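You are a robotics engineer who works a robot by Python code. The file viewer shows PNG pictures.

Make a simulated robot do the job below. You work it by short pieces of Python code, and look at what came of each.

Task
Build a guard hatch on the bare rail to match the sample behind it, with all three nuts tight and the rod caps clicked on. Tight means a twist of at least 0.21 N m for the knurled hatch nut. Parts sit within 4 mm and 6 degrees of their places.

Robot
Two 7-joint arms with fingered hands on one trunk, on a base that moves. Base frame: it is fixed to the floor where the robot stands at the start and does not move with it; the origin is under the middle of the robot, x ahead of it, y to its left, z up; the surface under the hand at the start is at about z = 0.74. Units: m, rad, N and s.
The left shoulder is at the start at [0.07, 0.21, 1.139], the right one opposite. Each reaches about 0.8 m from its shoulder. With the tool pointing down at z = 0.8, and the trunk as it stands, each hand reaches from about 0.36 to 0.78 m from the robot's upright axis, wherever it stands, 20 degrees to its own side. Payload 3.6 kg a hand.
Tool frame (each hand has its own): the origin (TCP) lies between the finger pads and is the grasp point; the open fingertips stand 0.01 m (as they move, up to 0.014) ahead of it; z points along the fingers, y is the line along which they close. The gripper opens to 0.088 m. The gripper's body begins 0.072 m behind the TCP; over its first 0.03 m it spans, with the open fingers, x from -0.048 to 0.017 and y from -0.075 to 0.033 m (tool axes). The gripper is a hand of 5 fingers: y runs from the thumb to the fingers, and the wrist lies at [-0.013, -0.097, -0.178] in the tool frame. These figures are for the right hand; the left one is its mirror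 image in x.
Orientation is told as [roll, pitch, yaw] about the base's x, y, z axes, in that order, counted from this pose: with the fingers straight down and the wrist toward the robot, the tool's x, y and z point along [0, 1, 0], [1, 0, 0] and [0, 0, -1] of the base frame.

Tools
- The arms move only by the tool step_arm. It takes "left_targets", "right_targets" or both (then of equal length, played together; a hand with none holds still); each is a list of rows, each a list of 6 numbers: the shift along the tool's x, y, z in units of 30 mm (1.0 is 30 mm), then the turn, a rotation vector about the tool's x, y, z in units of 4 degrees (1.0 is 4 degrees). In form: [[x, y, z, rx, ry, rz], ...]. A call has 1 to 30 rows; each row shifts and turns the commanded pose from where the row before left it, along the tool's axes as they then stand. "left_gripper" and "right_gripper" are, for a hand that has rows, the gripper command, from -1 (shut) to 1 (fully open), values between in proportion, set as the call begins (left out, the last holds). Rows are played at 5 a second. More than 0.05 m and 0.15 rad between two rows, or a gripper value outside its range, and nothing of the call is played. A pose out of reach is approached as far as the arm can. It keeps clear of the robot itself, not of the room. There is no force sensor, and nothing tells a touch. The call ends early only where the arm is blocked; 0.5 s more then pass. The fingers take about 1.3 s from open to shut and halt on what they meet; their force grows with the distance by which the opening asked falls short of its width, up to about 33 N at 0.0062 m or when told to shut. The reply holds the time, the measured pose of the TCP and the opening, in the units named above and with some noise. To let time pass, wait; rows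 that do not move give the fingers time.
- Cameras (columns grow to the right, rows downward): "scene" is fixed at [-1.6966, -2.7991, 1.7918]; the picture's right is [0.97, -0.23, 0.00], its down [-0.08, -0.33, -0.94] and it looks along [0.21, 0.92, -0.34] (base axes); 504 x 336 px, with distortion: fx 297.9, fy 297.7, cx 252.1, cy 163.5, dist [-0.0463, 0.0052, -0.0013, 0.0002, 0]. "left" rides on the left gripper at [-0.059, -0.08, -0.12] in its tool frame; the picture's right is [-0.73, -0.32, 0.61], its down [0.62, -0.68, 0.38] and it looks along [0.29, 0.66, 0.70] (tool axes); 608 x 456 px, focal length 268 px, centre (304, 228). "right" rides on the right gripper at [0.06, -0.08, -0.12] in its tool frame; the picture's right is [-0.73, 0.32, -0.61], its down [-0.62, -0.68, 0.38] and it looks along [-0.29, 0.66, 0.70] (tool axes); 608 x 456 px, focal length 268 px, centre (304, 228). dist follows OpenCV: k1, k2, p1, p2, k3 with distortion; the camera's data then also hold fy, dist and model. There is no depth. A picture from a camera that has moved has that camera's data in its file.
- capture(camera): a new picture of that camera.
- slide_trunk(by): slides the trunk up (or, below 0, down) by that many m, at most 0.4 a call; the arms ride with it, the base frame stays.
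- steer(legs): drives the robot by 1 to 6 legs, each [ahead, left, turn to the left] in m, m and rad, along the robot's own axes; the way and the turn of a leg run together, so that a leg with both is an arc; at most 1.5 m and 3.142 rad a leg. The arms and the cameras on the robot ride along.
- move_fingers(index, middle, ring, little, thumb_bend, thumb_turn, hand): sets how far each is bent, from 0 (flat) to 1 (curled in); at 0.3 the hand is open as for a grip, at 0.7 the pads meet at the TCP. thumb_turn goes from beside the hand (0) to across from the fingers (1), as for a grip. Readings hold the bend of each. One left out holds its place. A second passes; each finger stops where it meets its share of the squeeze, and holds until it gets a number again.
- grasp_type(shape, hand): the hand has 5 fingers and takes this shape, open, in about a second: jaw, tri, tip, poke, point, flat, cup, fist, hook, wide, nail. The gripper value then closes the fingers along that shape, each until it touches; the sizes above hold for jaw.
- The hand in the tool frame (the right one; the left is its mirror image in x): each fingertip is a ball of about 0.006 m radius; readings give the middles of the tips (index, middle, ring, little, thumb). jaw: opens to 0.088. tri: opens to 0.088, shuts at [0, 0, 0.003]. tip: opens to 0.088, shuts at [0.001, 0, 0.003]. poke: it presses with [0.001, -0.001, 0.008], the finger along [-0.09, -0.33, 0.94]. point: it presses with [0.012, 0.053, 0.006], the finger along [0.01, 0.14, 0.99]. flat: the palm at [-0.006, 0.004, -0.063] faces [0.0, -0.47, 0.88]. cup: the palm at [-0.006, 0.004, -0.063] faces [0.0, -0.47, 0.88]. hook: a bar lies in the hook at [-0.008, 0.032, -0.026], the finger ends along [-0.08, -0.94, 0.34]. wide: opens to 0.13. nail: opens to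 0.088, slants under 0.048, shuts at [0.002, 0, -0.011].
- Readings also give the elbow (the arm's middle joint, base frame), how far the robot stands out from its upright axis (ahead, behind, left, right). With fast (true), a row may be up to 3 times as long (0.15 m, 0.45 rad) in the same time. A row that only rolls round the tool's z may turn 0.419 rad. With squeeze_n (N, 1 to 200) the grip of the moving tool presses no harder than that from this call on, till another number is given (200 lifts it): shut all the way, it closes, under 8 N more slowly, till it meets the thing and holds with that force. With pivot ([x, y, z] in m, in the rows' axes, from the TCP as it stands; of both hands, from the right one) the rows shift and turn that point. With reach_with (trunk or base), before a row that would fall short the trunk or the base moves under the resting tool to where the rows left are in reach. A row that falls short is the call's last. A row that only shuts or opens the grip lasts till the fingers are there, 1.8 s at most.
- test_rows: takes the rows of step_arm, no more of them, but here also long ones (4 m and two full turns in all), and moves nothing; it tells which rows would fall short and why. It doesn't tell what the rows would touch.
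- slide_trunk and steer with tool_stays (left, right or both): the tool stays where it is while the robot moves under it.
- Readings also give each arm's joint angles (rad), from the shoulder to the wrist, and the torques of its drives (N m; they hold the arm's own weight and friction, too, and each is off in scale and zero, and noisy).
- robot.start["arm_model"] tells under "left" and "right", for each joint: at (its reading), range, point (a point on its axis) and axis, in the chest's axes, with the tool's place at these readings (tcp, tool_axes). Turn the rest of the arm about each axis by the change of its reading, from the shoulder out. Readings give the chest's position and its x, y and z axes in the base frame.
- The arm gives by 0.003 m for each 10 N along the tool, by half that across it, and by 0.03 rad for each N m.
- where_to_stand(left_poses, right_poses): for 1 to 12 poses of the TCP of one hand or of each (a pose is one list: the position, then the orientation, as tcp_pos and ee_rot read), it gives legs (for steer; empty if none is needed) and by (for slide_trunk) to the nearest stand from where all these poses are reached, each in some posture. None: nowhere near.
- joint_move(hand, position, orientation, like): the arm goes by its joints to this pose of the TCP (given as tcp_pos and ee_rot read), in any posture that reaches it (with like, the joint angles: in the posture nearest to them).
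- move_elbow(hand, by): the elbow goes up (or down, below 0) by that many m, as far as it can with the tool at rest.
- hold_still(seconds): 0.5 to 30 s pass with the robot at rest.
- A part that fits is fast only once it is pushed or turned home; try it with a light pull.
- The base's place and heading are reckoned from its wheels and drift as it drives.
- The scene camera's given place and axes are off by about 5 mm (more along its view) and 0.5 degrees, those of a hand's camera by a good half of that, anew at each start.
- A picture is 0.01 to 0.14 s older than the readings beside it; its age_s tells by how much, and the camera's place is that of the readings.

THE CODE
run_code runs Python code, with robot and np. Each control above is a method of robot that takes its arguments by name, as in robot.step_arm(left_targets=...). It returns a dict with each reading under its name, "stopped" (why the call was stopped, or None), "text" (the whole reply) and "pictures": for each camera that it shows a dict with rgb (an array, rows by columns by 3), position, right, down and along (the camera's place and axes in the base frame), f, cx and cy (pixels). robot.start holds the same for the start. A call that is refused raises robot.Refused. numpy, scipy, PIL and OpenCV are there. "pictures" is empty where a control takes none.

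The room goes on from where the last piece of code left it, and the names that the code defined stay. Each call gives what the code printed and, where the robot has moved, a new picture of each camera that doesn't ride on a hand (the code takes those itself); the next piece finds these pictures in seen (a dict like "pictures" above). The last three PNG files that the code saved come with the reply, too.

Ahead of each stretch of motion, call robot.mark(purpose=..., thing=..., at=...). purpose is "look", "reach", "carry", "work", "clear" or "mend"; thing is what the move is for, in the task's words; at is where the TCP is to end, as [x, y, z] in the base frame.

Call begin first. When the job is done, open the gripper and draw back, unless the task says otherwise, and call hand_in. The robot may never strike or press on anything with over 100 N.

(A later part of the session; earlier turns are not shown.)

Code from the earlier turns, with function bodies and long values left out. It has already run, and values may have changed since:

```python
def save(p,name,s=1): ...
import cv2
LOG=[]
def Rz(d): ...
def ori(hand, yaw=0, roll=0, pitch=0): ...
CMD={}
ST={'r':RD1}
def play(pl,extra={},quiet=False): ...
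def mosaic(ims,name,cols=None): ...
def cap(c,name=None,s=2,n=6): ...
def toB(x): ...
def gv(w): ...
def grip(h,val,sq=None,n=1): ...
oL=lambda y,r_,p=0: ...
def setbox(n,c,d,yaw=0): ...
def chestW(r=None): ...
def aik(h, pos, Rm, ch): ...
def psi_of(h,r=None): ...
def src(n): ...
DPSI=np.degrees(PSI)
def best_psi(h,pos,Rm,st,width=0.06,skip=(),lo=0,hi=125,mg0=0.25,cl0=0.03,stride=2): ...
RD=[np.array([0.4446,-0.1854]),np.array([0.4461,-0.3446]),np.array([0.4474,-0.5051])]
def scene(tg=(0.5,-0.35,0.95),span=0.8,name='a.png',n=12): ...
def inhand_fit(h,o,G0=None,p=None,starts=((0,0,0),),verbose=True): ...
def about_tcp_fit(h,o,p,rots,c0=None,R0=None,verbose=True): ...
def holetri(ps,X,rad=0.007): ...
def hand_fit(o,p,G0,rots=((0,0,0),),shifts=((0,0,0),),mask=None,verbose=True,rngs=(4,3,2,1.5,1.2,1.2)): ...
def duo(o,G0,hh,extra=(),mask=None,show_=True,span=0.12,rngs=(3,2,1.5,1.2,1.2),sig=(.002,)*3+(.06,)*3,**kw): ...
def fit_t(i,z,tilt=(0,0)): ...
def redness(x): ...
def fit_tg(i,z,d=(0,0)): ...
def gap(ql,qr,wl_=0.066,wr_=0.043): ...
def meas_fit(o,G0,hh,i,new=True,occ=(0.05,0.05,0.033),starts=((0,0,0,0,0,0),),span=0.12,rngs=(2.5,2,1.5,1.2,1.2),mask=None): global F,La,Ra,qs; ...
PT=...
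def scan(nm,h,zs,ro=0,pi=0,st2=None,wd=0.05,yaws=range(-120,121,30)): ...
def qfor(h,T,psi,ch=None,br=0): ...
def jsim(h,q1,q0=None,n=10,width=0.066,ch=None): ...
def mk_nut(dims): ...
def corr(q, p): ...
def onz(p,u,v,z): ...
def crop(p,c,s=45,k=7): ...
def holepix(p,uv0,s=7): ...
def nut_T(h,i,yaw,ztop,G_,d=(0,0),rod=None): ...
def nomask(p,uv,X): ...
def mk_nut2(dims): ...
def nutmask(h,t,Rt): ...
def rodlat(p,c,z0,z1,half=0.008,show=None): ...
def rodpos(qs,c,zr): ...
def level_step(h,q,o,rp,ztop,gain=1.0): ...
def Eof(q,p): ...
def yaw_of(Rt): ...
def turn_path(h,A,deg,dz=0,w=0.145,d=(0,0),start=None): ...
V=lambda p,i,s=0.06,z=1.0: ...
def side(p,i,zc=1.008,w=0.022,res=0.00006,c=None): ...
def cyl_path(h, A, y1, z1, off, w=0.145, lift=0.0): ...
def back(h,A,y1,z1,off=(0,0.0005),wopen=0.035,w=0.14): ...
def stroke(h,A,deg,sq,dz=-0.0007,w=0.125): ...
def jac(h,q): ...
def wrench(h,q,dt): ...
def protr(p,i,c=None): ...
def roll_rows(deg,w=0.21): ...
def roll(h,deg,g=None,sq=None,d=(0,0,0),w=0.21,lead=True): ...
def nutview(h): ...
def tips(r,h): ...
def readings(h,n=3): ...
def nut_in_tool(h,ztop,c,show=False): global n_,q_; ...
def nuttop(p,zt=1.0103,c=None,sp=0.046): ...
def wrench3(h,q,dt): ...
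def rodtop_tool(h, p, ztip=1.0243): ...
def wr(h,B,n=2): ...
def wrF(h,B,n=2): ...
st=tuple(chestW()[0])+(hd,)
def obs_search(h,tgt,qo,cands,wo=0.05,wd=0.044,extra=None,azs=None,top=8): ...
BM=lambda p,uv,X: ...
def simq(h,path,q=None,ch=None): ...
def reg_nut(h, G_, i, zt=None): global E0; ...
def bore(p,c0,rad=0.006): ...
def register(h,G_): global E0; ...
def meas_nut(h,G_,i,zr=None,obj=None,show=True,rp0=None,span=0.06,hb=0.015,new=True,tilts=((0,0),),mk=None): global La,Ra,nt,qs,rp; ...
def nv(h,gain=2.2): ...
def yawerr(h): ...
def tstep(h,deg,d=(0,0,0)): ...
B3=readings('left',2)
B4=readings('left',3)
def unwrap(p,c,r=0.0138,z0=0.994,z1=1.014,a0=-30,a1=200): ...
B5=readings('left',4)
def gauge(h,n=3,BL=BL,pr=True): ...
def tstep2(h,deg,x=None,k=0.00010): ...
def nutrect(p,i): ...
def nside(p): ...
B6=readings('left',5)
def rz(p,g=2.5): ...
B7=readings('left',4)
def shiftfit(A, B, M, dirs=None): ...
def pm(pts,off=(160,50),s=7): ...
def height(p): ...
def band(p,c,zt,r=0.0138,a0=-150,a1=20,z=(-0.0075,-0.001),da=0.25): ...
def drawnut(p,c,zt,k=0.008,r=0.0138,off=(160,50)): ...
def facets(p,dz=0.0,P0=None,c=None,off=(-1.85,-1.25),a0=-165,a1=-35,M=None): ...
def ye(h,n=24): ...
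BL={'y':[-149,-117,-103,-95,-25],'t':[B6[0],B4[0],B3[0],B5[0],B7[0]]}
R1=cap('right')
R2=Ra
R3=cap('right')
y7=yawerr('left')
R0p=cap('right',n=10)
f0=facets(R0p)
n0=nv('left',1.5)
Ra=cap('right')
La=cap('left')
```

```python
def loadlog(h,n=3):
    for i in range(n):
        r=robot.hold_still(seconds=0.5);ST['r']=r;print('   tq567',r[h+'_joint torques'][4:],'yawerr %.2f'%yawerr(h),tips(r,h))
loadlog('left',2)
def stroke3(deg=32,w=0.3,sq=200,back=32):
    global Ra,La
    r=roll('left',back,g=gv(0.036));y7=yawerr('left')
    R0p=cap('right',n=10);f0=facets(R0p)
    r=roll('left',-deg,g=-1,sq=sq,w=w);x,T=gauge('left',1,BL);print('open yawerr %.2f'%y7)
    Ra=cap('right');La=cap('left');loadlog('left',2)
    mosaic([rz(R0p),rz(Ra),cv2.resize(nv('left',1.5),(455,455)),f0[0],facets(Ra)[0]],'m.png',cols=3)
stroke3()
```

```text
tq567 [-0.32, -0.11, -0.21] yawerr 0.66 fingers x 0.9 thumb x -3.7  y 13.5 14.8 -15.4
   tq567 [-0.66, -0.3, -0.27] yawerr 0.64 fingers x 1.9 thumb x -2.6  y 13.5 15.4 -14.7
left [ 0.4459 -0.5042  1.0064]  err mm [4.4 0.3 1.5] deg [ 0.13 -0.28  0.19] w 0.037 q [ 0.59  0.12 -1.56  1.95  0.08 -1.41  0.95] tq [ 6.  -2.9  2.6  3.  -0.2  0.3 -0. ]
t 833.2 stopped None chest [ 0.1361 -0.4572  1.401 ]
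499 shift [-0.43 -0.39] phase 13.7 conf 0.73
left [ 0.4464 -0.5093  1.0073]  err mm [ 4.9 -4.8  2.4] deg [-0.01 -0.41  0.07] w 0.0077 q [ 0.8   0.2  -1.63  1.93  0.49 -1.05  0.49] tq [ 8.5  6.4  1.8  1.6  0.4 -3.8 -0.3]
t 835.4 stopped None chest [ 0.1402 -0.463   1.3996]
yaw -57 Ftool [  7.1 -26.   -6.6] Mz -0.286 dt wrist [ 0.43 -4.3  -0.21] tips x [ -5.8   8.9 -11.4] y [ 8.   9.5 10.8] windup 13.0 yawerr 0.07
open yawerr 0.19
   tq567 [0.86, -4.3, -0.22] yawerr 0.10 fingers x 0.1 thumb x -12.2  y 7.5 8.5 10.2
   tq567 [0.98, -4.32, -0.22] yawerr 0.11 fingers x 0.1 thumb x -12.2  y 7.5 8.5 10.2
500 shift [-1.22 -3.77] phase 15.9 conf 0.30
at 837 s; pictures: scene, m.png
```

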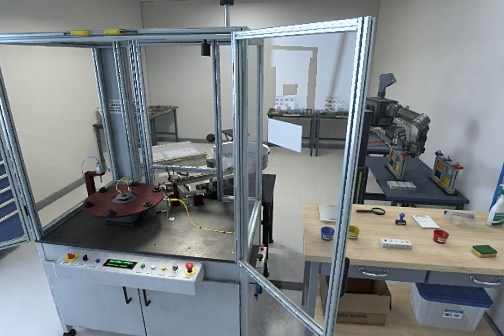

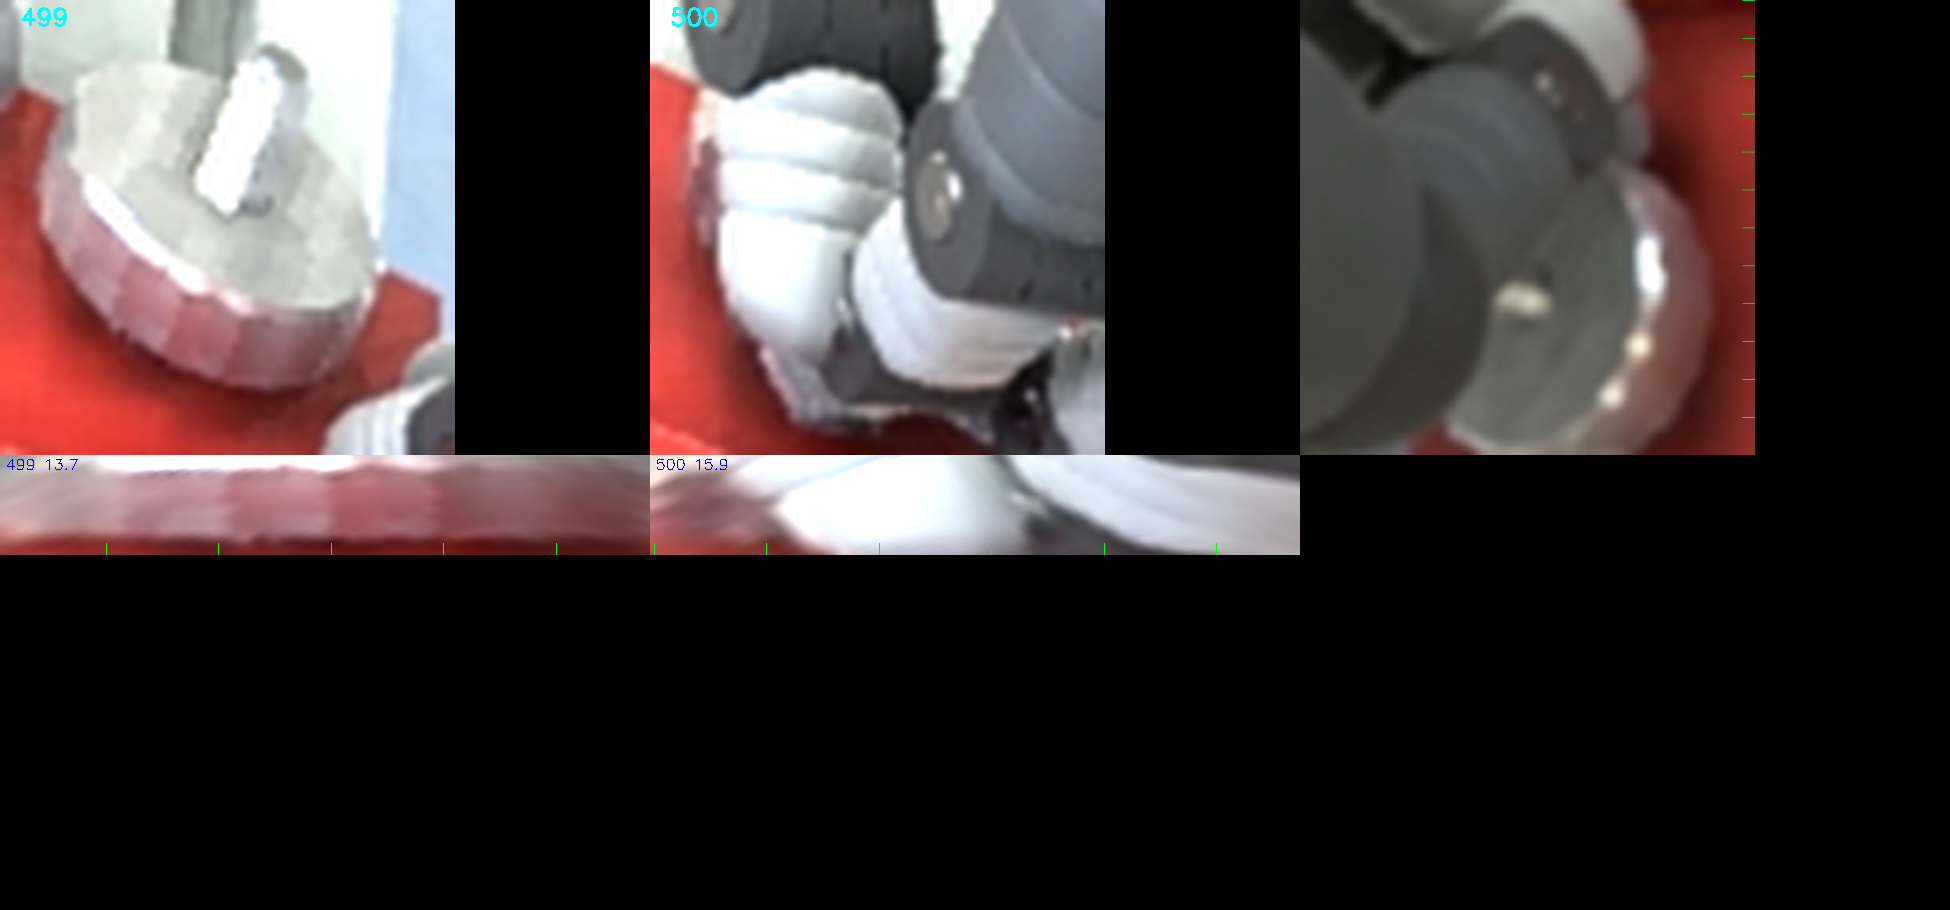

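```python
robot.mark(purpose='mend',thing='knurled hatch nut on the right rod',at=toB([0.4415,-0.5045,1.0049]))
r=roll('left',32,g=gv(0.036));print(tips(r,'left'))
Ra=cap('right',n=12);La=cap('left');f0=facets(Ra);height(Ra)
mosaic([rz(Ra),cv2.resize(nv('left',1.5),(455,455)),f0[0]],'m.png',cols=3)
```

```text
left [ 0.4443 -0.5041  1.0057]  err mm [2.8 0.4 0.8] deg [ 0.22 -0.19  0.53] w 0.0357 q [ 0.59  0.12 -1.57  1.96  0.07 -1.41  0.96] tq [ 6.  -2.2  2.7  2.7 -0.1  0.  -0.1]
t 839.5 stopped None chest [ 0.1345 -0.4564  1.4004]
fingers x 0.2 thumb x 0.1  y 23.7 23.7 -25.2
502 shift [-0.26 -0.08] phase 11.4 conf 0.70
502 static [0.05 0.24] rod [0.45 0.55] nut [0.35 0.3 ] dz mm 0.05 / 0.16
at 840 s; pictures: scene, m.png
```

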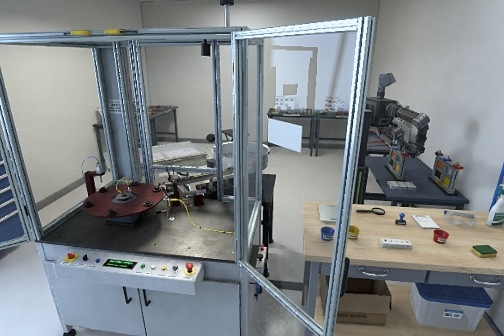

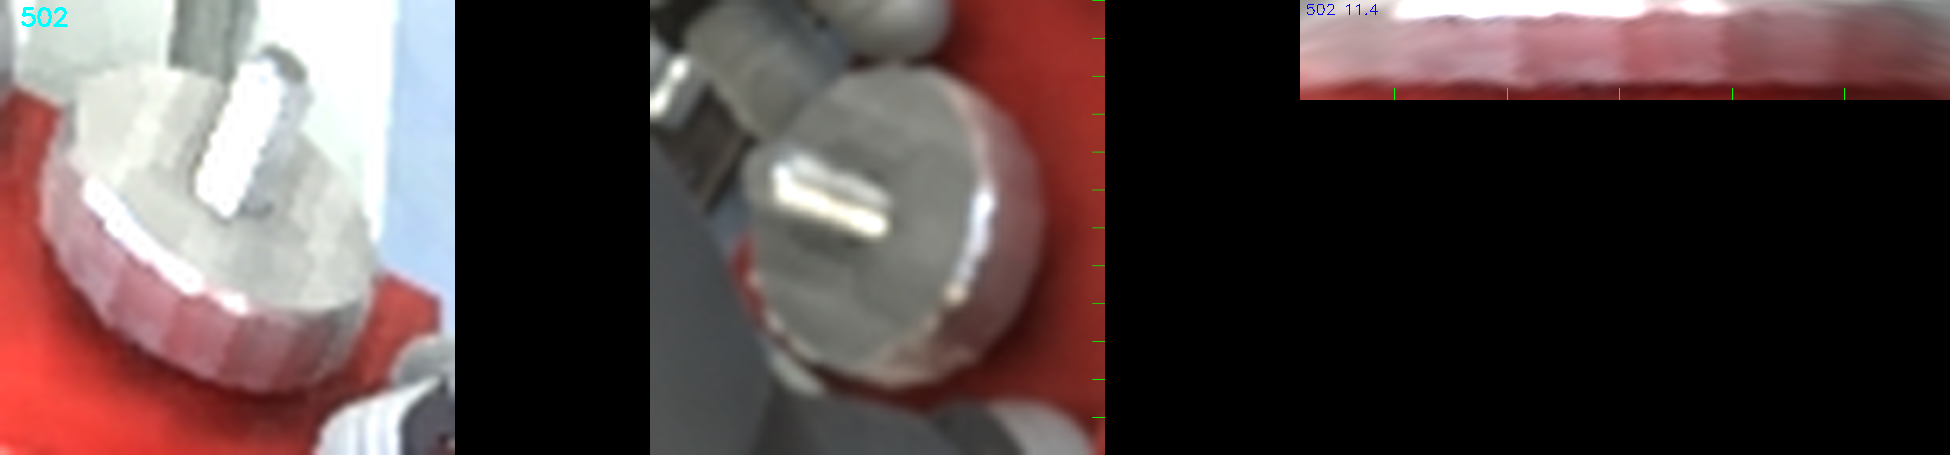

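```python
robot.mark(purpose='work',thing='knurled hatch nut on the right rod',at=toB([0.4428,-0.5018,1.0049]))
def nutxy(p,h='left',ztip=1.024):
    # rod tip seen by the gripping hand's camera -> offset in the tool frame
    return None
p0,R0_=CMD['left'];d=R0_[:,0]*0.003
r=play({'left':[(p0+d*t,R0_) for t in(0,1)]});y7=yawerr('left');La=cap('left');n0=cv2.resize(nv('left',1.5),(455,455))
r=grip('left',-1,sq=200);x,T=gauge('left',1,BL);La=cap('left');n1=cv2.resize(nv('left',1.5),(455,455));R1=cap('right')
mosaic([n0,n1,rz(R1),facets(R1)[0]],'m.png',cols=2)
```

```text
left [ 0.4456 -0.4999  1.0063]  err mm [2.8 1.9 1.4] deg [ 0.16 -0.1   0.55] w 0.0355 q [ 0.59  0.13 -1.57  1.96  0.08 -1.41  0.96] tq [ 7.  -2.4  2.8  3.3 -0.1  0.4 -0.1]
t 840.2 stopped None chest [ 0.1346 -0.4563  1.4004]
left [ 0.4457 -0.5     1.0059]  err mm [2.9 1.8 1. ] deg [ 0.17 -0.1   0.58] w 0.0155 q [ 0.59  0.13 -1.57  1.96  0.08 -1.41  0.96] tq [ 6.3 -3.9  2.6  3.  -0.3  1.1 -0. ]
t 841.8 stopped None chest [ 0.1364 -0.4563  1.4012]
[[-0.0064, 0.0187, 0.0034], [0.0117, 0.0112, 0.001], [0.0211, -0.0065, -0.0511], [0.0301, -0.0077, -0.0559], [0.0008, -0.0139, 0.0023]] [0.59, 0.68, 0.99, 1.0, 0.62, 1.0]
yaw -25 Ftool [-2.8  3.9  1.6] Mz 0.084 dt wrist [-0.11  0.8   0.05] tips x [-6.4 11.7  0.8] y [ 18.7  11.2 -13.9] windup 1.9 yawerr 0.58
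506 shift [-0.38  0.77] phase 12.2 conf 0.71
at 842 s; pictures: scene, m.png
```

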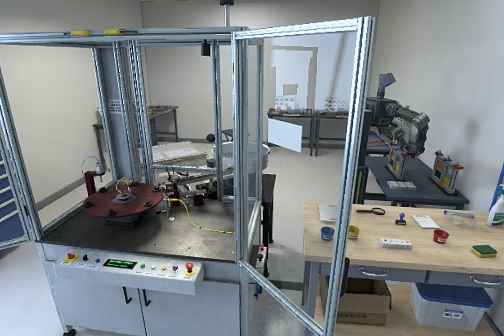

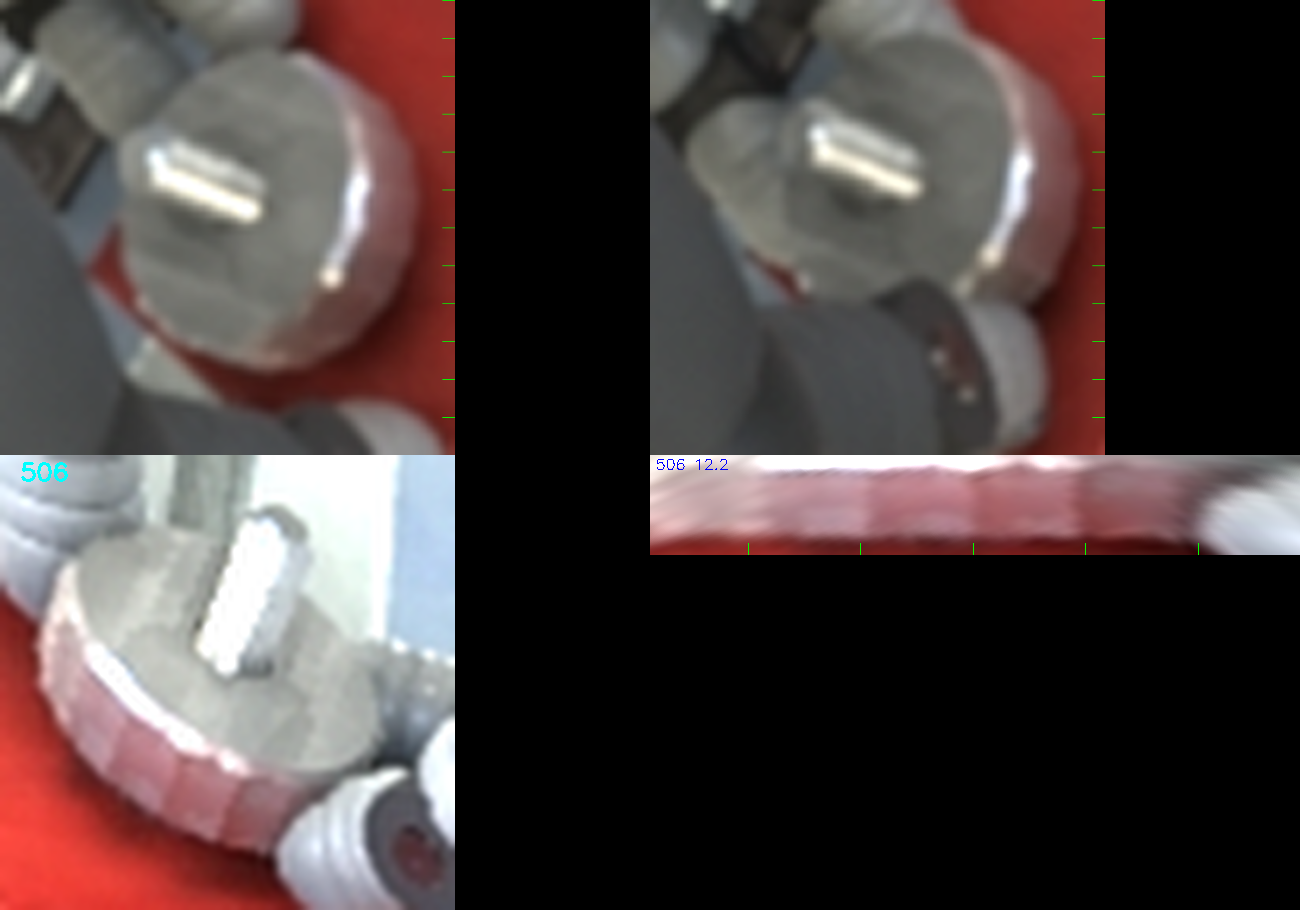

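```python
r=roll('left',-20,lead=False,w=0.2);x,T=gauge('left',1,BL)
Ra=cap('right');La=cap('left');n2=cv2.resize(nv('left',1.5),(455,455));loadlog('left',2);R3=cap('right')
mosaic([n2,rz(Ra),facets(R1)[0],facets(Ra)[0],facets(R3)[0]],'m.png',cols=2)
```

```text
left [ 0.4481 -0.498   1.006 ]  err mm [5.3 3.7 1.1] deg [-0.09 -0.44  1.  ] w 0.0143 q [ 0.71  0.2  -1.6   1.96  0.31 -1.18  0.69] tq [ 5.7 -5.2  2.4  4.8  0.7  2.5 -0. ]
t 843.1 stopped None chest [ 0.1367 -0.4548  1.4009]
yaw -45 Ftool [-8.3  6.8  1.4] Mz 0.356 dt wrist [0.76 2.08 0.04] tips x [-6.1 10.5 -5.1] y [ 18.6   6.7 -14.1] windup 7.3 yawerr 1.00
   tq567 [0.59, 2.28, -0.01] yawerr 1.03 fingers x 2.3 thumb x -2.4  y 18.6 7.7 -14.1
   tq567 [1.69, -0.93, -0.08] yawerr 0.66 fingers x 2.5 thumb x 2.0  y 9.7 5.1 17.6
506 shift [-0.38  0.77] phase 12.2 conf 0.71
507 shift [-0.94  1.22] phase 8.3 conf 0.49
509 shift [-3.87 -2.51] phase 21.5 conf 0.56
at 844 s; pictures: scene, m.png
```

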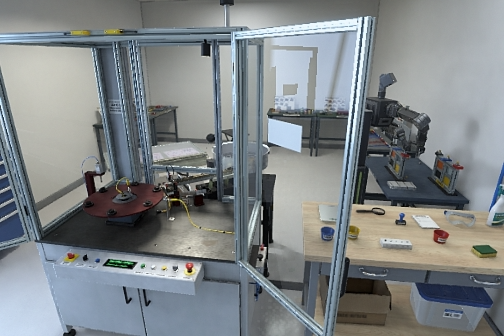

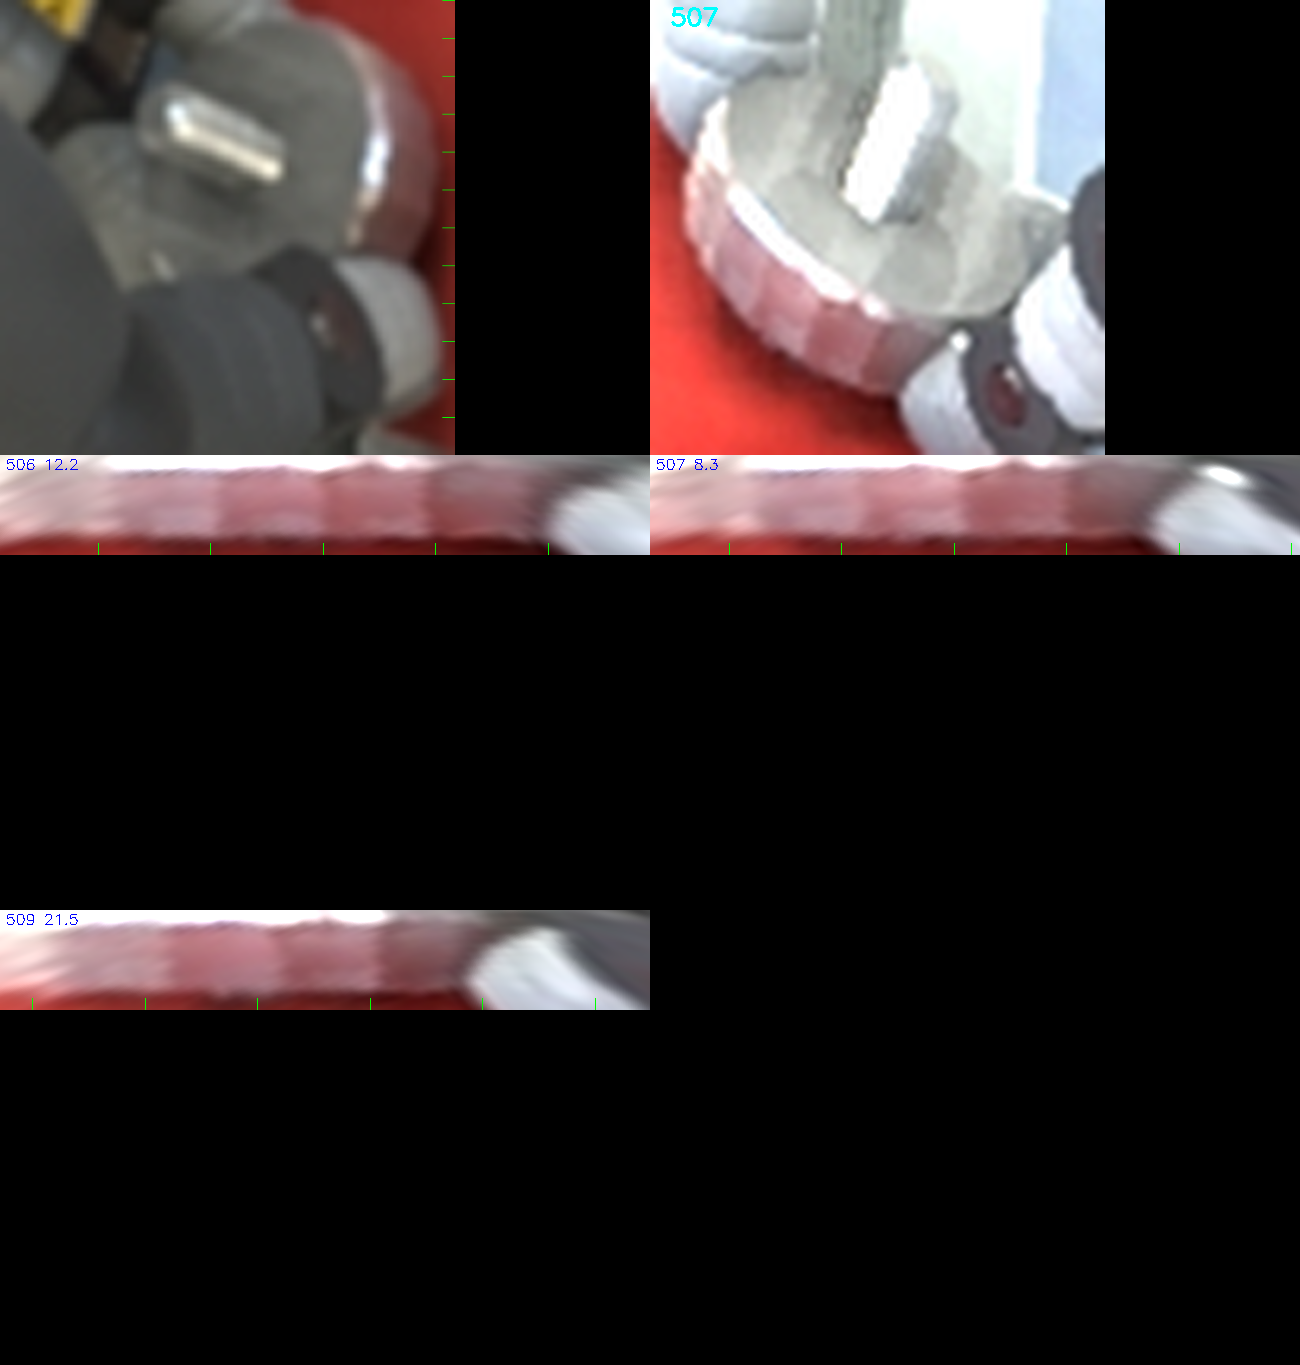

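```python
robot.mark(purpose='clear',thing='knurled hatch nut on the right rod',at=toB([0.4428,-0.5018,1.0049]))
r=grip('left',gv(0.042));y7=yawerr('left');print('open yaw err',y7)
Ra=cap('right',n=12);La=cap('left');f0=facets(Ra);height(Ra)
mosaic([rz(Ra),cv2.resize(nv('left',1.5),(455,455)),f0[0]],'m.png',cols=3)
print(r['left_joint torques'])
```

```text
left [ 0.4545 -0.5062  1.0164]  err mm [11.7 -4.4 11.5] deg [-0.57 -1.    0.47] w 0.041 q [ 0.73  0.19 -1.59  1.97  0.32 -1.18  0.68] tq [-3.2  7.2 -7.  -1.   3.5 -5.4 -0.2]
t 846.1 stopped None chest [ 0.1412 -0.4585  1.4002]
[[-0.0071, 0.0268, 0.0033], [0.0081, 0.0269, 0.0033], [0.0213, -0.0062, -0.047], [0.0295, -0.0071, -0.0522], [0.0015, -0.0077, -0.002]] [0.51, 0.51, 0.95, 0.96, 0.44, 1.0]
open yaw err 0.4666734726579622
510 shift [-2.47 -2.93] phase 1.4 conf 0.59
510 static [-2.29 -2.72] rod [-2.   -3.35] nut [ 1.36 -1.32] dz mm 0.06 / -0.50
[-3.15, 7.21, -7.04, -1.02, 3.49, -5.43, -0.23]
at 846 s; pictures: scene, m.png
```

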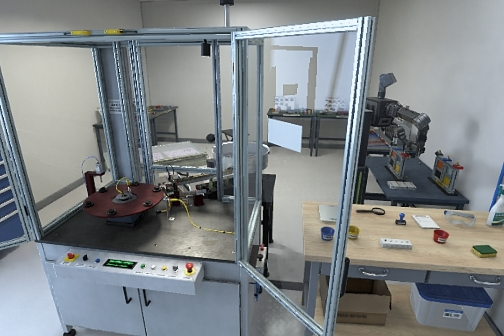

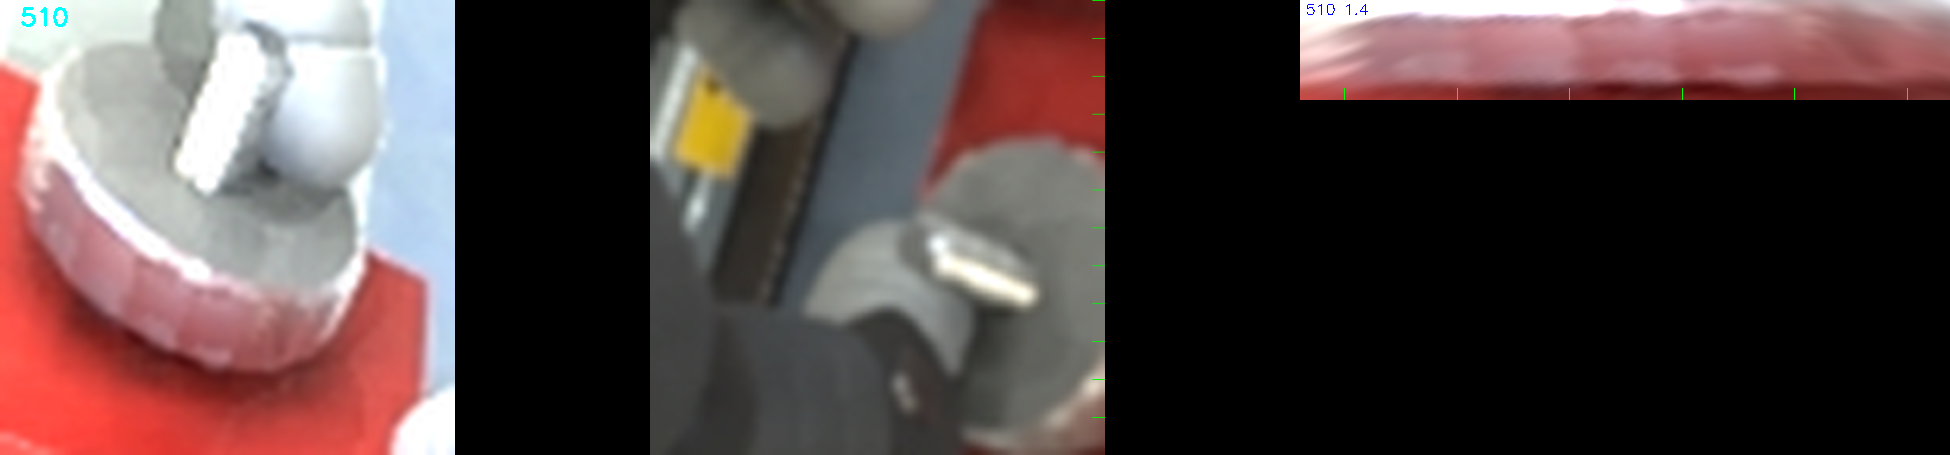

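```python
robot.mark(purpose='clear',thing='knurled hatch nut on the right rod',at=toB([0.4525,-0.506,1.05]))
p0,R0_=CMD['left'];pts=[p0,np.array([0.449,-0.504,1.014]),np.array([0.4525,-0.506,1.026]),np.array([0.4525,-0.506,1.04]),np.array([0.4525,-0.506,1.05])]
r=play({'left':[(p,R0_) for p in pts]});print(tips(r,'left'))
Ra=cap('right',n=12);La=cap('left');f0=facets(Ra);height(Ra)
mosaic([rz(Ra),rz(LOG[502]),f0[0]],'m.png',cols=3);save(La,'l.png',2)
```

```text
left [ 0.4553 -0.5043  1.0505]  err mm [2.8 1.7 0.5] deg [-0.03 -0.25  0.41] w 0.043 q [ 0.78  0.16 -1.54  2.02  0.41 -1.28  0.68] tq [ 8.4 -1.8  3.5  2.5  0.   0.5 -0.1]
t 847.7 stopped None chest [ 0.135  -0.4562  1.4002]
fingers x 0.5 thumb x 0.4  y 26.8 26.9 -27.4
512 shift [-0.27 -0.08] phase 3.9 conf 0.56
512 static [0.11 0.28] rod [0.68 0.83] nut [1.01 0.96] dz mm -0.23 / 0.00
at 848 s; pictures: scene, m.png, l.png
```

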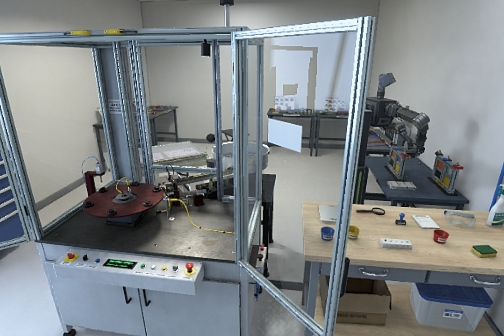

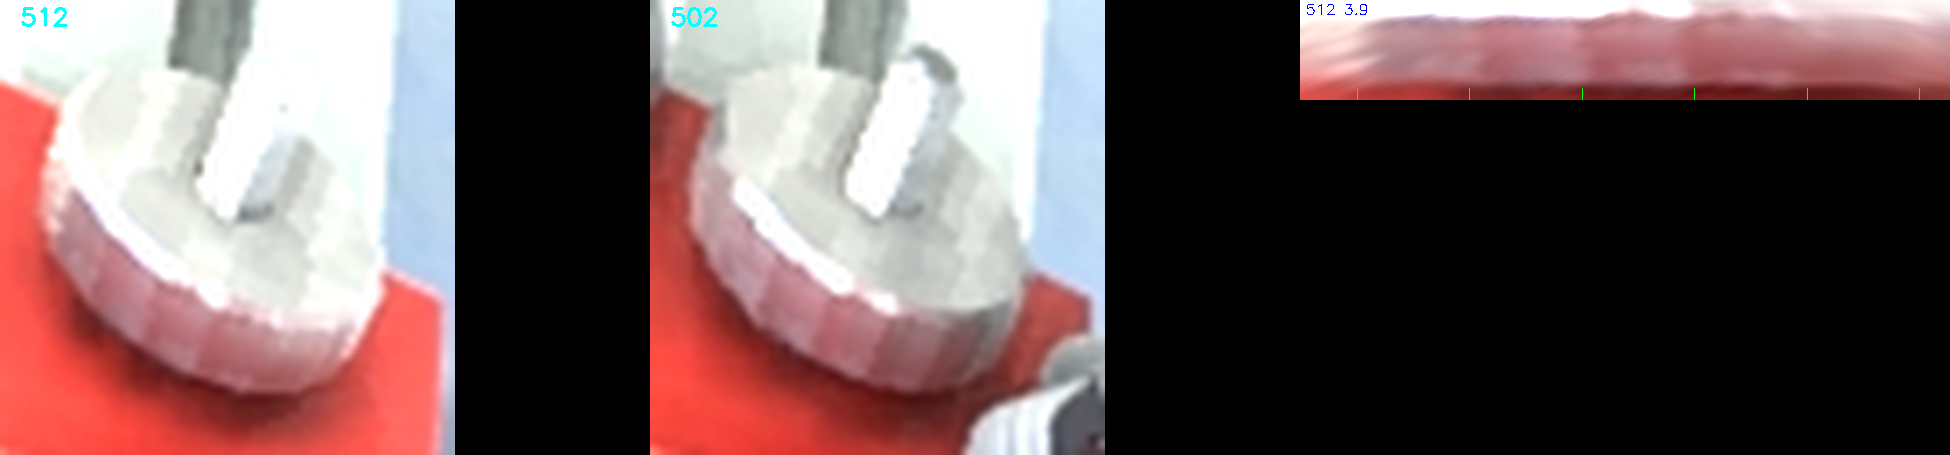

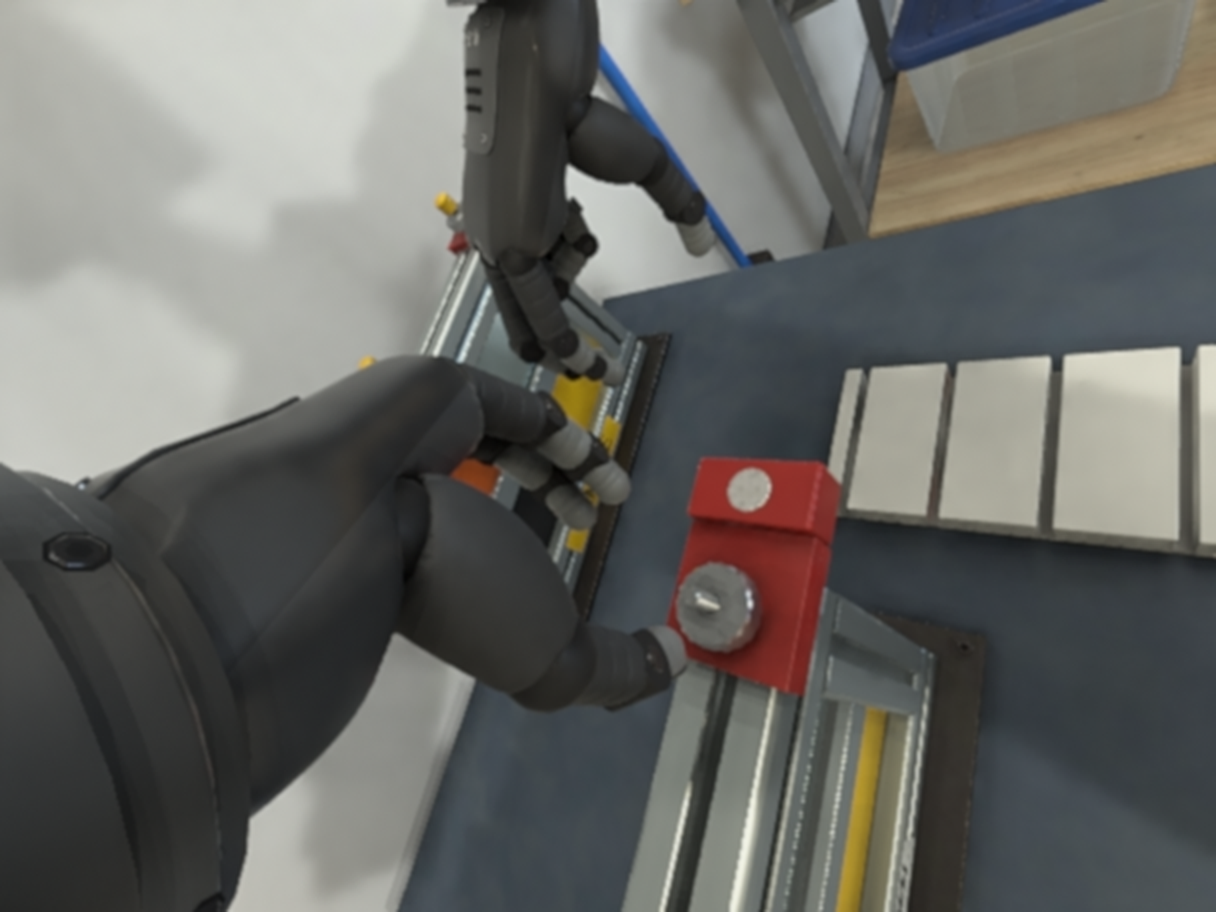

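```python
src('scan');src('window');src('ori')
setbox('nut3',(0.4474,-0.5051,1.003),(0.028,0.028,0.016))
print(psi_of('left'),psi_of('right'))
for y in (30,15,0,-15,-30,-45,-60,-90,-120):
    print(y,best_psi('left',np.r_[RD[0],1.006],oL(y,0,0),st,width=0.036,skip=('rod1','nut1','f_black','hatch')))
```

```text
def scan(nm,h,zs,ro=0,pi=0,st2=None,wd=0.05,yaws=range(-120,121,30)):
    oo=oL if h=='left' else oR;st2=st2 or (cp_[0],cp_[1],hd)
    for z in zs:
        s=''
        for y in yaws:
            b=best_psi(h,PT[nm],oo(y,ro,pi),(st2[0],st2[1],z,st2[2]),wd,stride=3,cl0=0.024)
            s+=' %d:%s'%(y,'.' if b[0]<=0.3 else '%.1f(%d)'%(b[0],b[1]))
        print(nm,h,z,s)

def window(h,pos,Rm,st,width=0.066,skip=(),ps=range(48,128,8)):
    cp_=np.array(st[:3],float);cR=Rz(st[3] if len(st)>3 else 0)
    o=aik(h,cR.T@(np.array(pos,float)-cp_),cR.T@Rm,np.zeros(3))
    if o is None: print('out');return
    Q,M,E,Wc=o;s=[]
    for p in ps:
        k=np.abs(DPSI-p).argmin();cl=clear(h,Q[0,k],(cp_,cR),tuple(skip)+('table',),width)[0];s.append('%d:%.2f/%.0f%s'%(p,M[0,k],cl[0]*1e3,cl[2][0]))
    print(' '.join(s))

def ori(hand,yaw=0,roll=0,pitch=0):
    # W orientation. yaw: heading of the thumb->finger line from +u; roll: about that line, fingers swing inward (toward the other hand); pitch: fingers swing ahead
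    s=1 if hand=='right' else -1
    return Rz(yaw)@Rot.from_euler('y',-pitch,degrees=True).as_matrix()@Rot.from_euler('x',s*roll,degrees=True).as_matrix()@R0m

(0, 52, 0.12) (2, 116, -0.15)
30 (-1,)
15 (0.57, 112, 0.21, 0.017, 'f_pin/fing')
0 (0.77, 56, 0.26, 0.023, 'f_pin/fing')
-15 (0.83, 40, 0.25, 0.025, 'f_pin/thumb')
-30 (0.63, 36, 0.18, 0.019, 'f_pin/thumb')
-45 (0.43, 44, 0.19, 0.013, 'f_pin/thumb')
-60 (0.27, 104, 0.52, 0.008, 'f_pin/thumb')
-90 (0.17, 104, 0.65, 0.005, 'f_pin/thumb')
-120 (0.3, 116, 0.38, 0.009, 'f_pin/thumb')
at 848 s; pictures: none, as the robot has not moved
```

```python
import time
t0=time.time()
for st2 in [(0.15,-0.22,0),(0.15,-0.22,15),(0.15,-0.30,15)]:
    print('stand',st2)
    scan('nA','left',[1.14,1.22],st2=st2,wd=0.042,yaws=range(-90,61,30))
    scan('capA','left',[1.14,1.22],st2=st2,wd=0.03,yaws=range(-90,61,30))
    scan('capC','left',[1.22,1.3],st2=st2,wd=0.03,yaws=range(-90,91,30))
    scan('capB','right',[1.1,1.18],ro=20,pi=15,st2=st2,wd=0.03,yaws=range(30,151,30))
    print(time.time()-t0)
```

```text
stand (0.15, -0.22, 0)
nA left 1.14  -90:. -60:. -30:1.2(96) 0:1.5(96) 30:1.5(108) 60:1.1(124)
nA left 1.22  -90:. -60:. -30:1.2(0) 0:1.5(72) 30:1.5(60) 60:.
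capA left 1.14  -90:. -60:1.5(104) -30:1.5(96) 0:1.5(96) 30:1.5(108) 60:1.2(124)
capA left 1.22  -90:. -60:. -30:1.5(84) 0:1.5(96) 30:1.5(108) 60:1.5(120)
capC left 1.22  -90:0.6(96) -60:0.6(84) -30:1.0(68) 0:0.7(72) 30:0.5(72) 60:0.5(60) 90:0.4(12)
capC left 1.3  -90:1.5(124) -60:1.2(88) -30:1.4(68) 0:1.0(80) 30:0.9(80) 60:1.0(104) 90:1.1(12)
capB right 1.1  30:. 60:. 90:1.0(108) 120:. 150:.
capB right 1.18  30:. 60:. 90:0.8(96) 120:. 150:.
0.163985013961792
stand (0.15, -0.22, 15)
nA left 1.14  -90:. -60:. -30:. 0:1.5(84) 30:1.0(84) 60:.
nA left 1.22  -90:. -60:. -30:. 0:. 30:. 60:.
capA left 1.14  -90:. -60:. -30:1.5(96) 0:1.5(96) 30:1.5(108) 60:1.4(116)
capA left 1.22  -90:. -60:. -30:. 0:1.5(84) 30:1.5(96) 60:1.5(72)
capC left 1.22  -90:1.5(112) -60:1.5(120) -30:1.4(64) 0:1.2(48) 30:0.9(116) 60:0.9(0) 90:.
capC left 1.3  -90:1.5(116) -60:1.5(124) -30:1.5(120) 0:1.5(116) 30:1.5(100) 60:1.5(24) 90:0.6(0)
capB right 1.1  30:. 60:. 90:1.0(112) 120:0.3(120) 150:.
capB right 1.18  30:. 60:. 90:0.9(112) 120:0.4(120) 150:.
0.27107882499694824
stand (0.15, -0.3, 15)
nA left 1.14  -90:. -60:. -30:. 0:1.4(120) 30:1.3(96) 60:.
nA left 1.22  -90:. -60:. -30:. 0:. 30:. 60:.
capA left 1.14  -90:. -60:. -30:. 0:1.5(84) 30:1.5(108) 60:1.5(120)
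capA left 1.22  -90:. -60:. -30:. 0:. 30:1.5(0) 60:.
capC left 1.22  -90:1.5(124) -60:1.5(92) -30:1.5(72) 0:1.5(60) 30:1.4(40) 60:1.2(56) 90:0.7(0)
capC left 1.3  -90:1.5(116) -60:1.5(120) -30:1.5(120) 0:1.5(52) 30:1.5(120) 60:1.5(44) 90:1.3(12)
capB right 1.1  30:. 60:. 90:1.0(108) 120:0.7(124) 150:.
capB right 1.18  30:. 60:. 90:1.0(116) 120:0.7(124) 150:.
0.37657952308654785
at 848 s; pictures: none, as the robot has not moved
```

```python
def bestof(h,P,ors,st3,zs,wd,skip=()):
    b=(-1,)
    for z in zs:
        for o in ors:
            s=best_psi(h,P,ori(h,*o),(st3[0],st3[1],z,st3[2]),wd,skip=skip,stride=3,cl0=0.024)
            if s[0]>b[0]: b=(s[0],z,o,s[1])
    return b
def yawrange(h,P,st4,ys,mg=0.12):
    cp_=np.array(st4[:3]);cR=Rz(st4[3]);good=[]
    for y in ys:
        o=aik(h,cR.T@(np.array(P)-cp_),cR.T@ori(h,y,0,0),np.zeros(3))
        if o is None: continue
        Q,M,E,Wc=o
        if (M[0][(DPSI>=30)&(DPSI<=125)]>mg).any(): good.append(y)
    return (min(good),max(good)) if good else None
for u in (0.13,0.17):
  for v in (-0.22,-0.28,-0.34):
    for h_ in (-10,0,10):
        s3=(u,v,h_)
        a=bestof('left',PT['nA'],[(y,0,0) for y in(-30,0,30)],s3,[1.14,1.18],0.042);b=bestof('left',PT['capA'],[(y,0,0) for y in(-30,0,30)],s3,[1.14,1.18],0.03)
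        c=bestof('left',PT['capC'],[(y,0,0) for y in(-60,-30,0,30)],s3,[1.3],0.03);d=bestof('right',PT['capB'],[(y,ro,15) for y in(80,90,100) for ro in (10,20)],s3,[1.14,1.18],0.03)
        print(s3,'nA',a,'capA',b[0],'capC',c[0],'capB',d,'L2',yawrange('left',np.r_[RD[1],1.006],(u,v,1.40,h_),range(-200,60,5)),'L1',yawrange('left',np.r_[RD[0],1.03],(u,v,1.40,h_),range(-200,60,5)),'R3',yawrange('right',np.r_[RD[2],1.03],(u,v,1.40,h_),range(-60,200,5)))
```

```text
(0.13, -0.22, -10) nA (1.5, 1.18, (0, 0, 0), 12) capA 1.5 capC 1.22 capB (0.96, 1.14, (80, 20, 15), 100) L2 (-200, -15) L1 (-200, -70) R3 (-20, 175)
(0.13, -0.22, 0) nA (1.5, 1.18, (30, 0, 0), 72) capA 1.5 capC 1.49 capB (0.96, 1.14, (80, 20, 15), 96) L2 (-180, -20) L1 (-200, -25) R3 (15, 185)
(0.13, -0.22, 10) nA (1.46, 1.14, (0, 0, 0), 72) capA 1.5 capC 1.5 capB (0.96, 1.14, (80, 20, 15), 100) L2 (-155, -20) L1 (-200, -10) R3 (25, 165)
(0.13, -0.28, -10) nA (1.5, 1.14, (0, 0, 0), 36) capA 1.5 capC 1.3 capB (0.96, 1.14, (80, 20, 15), 96) L2 (-200, -30) L1 (-200, -75) R3 (10, 190)
(0.13, -0.28, 0) nA (1.5, 1.14, (30, 0, 0), 96) capA 1.5 capC 1.5 capB (0.96, 1.14, (80, 20, 15), 96) L2 (-200, -15) L1 (-200, -50) R3 (35, 195)
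(0.13, -0.28, 10) nA (1.46, 1.14, (0, 0, 0), 36) capA 1.5 capC 1.5 capB (0.96, 1.14, (80, 20, 15), 100) L2 (-175, -15) L1 (-200, -15) R3 (50, 195)
(0.13, -0.34, -10) nA (1.5, 1.14, (0, 0, 0), 60) capA 1.5 capC 1.5 capB (0.96, 1.14, (80, 20, 15), 88) L2 (-200, -35) L1 (-200, -70) R3 (5, 195)
(0.13, -0.34, 0) nA (1.5, 1.14, (30, 0, 0), 108) capA 1.5 capC 1.5 capB (0.96, 1.14, (80, 20, 15), 88) L2 (-200, -25) L1 (-200, -50) R3 (50, 195)
(0.13, -0.34, 10) nA (-1,) capA 1.5 capC 1.5 capB (1.0, 1.14, (90, 20, 15), 112) L2 (-195, -5) L1 (-200, -10) R3 (65, 195)
(0.17, -0.22, -10) nA (1.46, 1.14, (0, 0, 0), 108) capA 1.5 capC 0.97 capB (0.96, 1.14, (80, 20, 15), 96) L2 (-200, -30) L1 (-200, -90) R3 (20, 190)
(0.17, -0.22, 0) nA (1.46, 1.14, (0, 0, 0), 96) capA 1.5 capC 1.3 capB (0.96, 1.14, (80, 20, 15), 108) L2 (-190, -30) L1 (-200, -65) R3 (35, 180)
(0.17, -0.22, 10) nA (1.5, 1.18, (30, 0, 0), 48) capA 1.5 capC 1.5 capB (1.0, 1.18, (90, 20, 15), 120) L2 (-165, -30) L1 (-200, -25) R3 (40, 170)
(0.17, -0.28, -10) nA (1.5, 1.14, (0, 0, 0), 48) capA 1.5 capC 1.05 capB (0.96, 1.14, (80, 20, 15), 96) L2 (-200, -45) L1 (-200, -100) R3 (40, 195)
(0.17, -0.28, 0) nA (1.5, 1.14, (30, 0, 0), 96) capA 1.5 capC 1.32 capB (0.96, 1.14, (80, 20, 15), 96) L2 (-200, -25) L1 (-200, -75) R3 (55, 195)
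(0.17, -0.28, 10) nA (1.5, 1.18, (30, 0, 0), 60) capA 1.5 capC 1.5 capB (0.96, 1.14, (80, 20, 15), 100) L2 (-185, -25) L1 (-200, -50) R3 (70, 195)
(0.17, -0.34, -10) nA (1.5, 1.14, (0, 0, 0), 72) capA 1.5 capC 1.44 capB (0.96, 1.14, (80, 20, 15), 96) L2 (-200, -45) L1 (-200, -95) R3 (50, 195)
(0.17, -0.34, 0) nA (1.5, 1.14, (30, 0, 0), 108) capA 1.5 capC 1.5 capB (0.96, 1.14, (80, 20, 15), 96) L2 (-200, -35) L1 (-200, -75) R3 (70, 195)
(0.17, -0.34, 10) nA (1.5, 1.14, (30, 0, 0), 96) capA 1.5 capC 1.5 capB (1.0, 1.18, (90, 20, 15), 108) L2 (-200, -25) L1 (-200, -55) R3 (90, 195)
at 848 s; pictures: none, as the robot has not moved
```

```python
cp_,cR=chestW()
for s3 in [(cp_[0],cp_[1],18),(0.13,-0.28,0),(0.13,-0.34,0),(0.15,-0.34,5),(0.15,-0.40,0),(0.15,-0.45,0)]:
    res=[]
    for ro in (0,5,10,15,20):
        for pi in (-10,-5,0,5,10,15):
            b=bestof('right',PT['capB'],[(y,ro,pi) for y in range(70,151,10)],s3,[1.1,1.14,1.18,1.22],0.03)
            if b[0]>=0.6: res.append((round(float(np.hypot(ro,pi))),b))
    res.sort(key=lambda x:x[0]);print(np.round(s3,2));[print('   ',x) for x in res[:5]]
```

```text
[ 0.13 -0.45 18.  ]
    (0, (0.62, 1.14, (110, 0, 0), 112))
    (5, (0.62, 1.1, (110, 0, 5), 64))
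    (5, (0.62, 1.1, (110, 5, 0), 120))
    (7, (0.62, 1.18, (110, 5, -5), 124))
    (7, (0.71, 1.1, (100, 5, 5), 88))
[ 0.13 -0.28  0.  ]
    (5, (0.62, 1.1, (110, 0, 5), 120))
    (7, (0.71, 1.1, (100, 5, 5), 104))
    (10, (0.75, 1.1, (100, 0, 10), 100))
    (10, (0.67, 1.1, (100, 10, 0), 88))
    (11, (0.79, 1.14, (100, 5, 10), 112))
[ 0.13 -0.34  0.  ]
    (0, (0.62, 1.22, (110, 0, 0), 124))
    (5, (0.62, 1.1, (110, 0, 5), 124))
    (5, (0.62, 1.1, (110, 5, 0), 120))
    (7, (0.71, 1.1, (100, 5, 5), 96))
    (10, (0.75, 1.1, (100, 0, 10), 104))
[ 0.15 -0.34  5.  ]
    (0, (0.62, 1.22, (110, 0, 0), 124))
    (5, (0.62, 1.1, (110, 0, 5), 112))
    (5, (0.62, 1.1, (110, 5, 0), 116))
    (7, (0.62, 1.22, (110, 5, -5), 120))
    (7, (0.71, 1.1, (100, 5, 5), 96))
[ 0.15 -0.4   0.  ]
    (0, (0.62, 1.18, (110, 0, 0), 124))
    (5, (0.62, 1.1, (110, 0, 5), 116))
    (5, (0.62, 1.1, (110, 5, 0), 124))
    (7, (0.62, 1.22, (110, 5, -5), 124))
    (7, (0.71, 1.1, (100, 5, 5), 92))
[ 0.15 -0.45  0.  ]
    (0, (0.62, 1.18, (110, 0, 0), 116))
    (5, (0.62, 1.1, (110, 0, 5), 124))
    (5, (0.62, 1.1, (110, 5, 0), 120))
    (7, (0.62, 1.22, (110, 5, -5), 120))
    (7, (0.71, 1.1, (100, 5, 5), 96))
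at 848 s; pictures: none, as the robot has not moved
```

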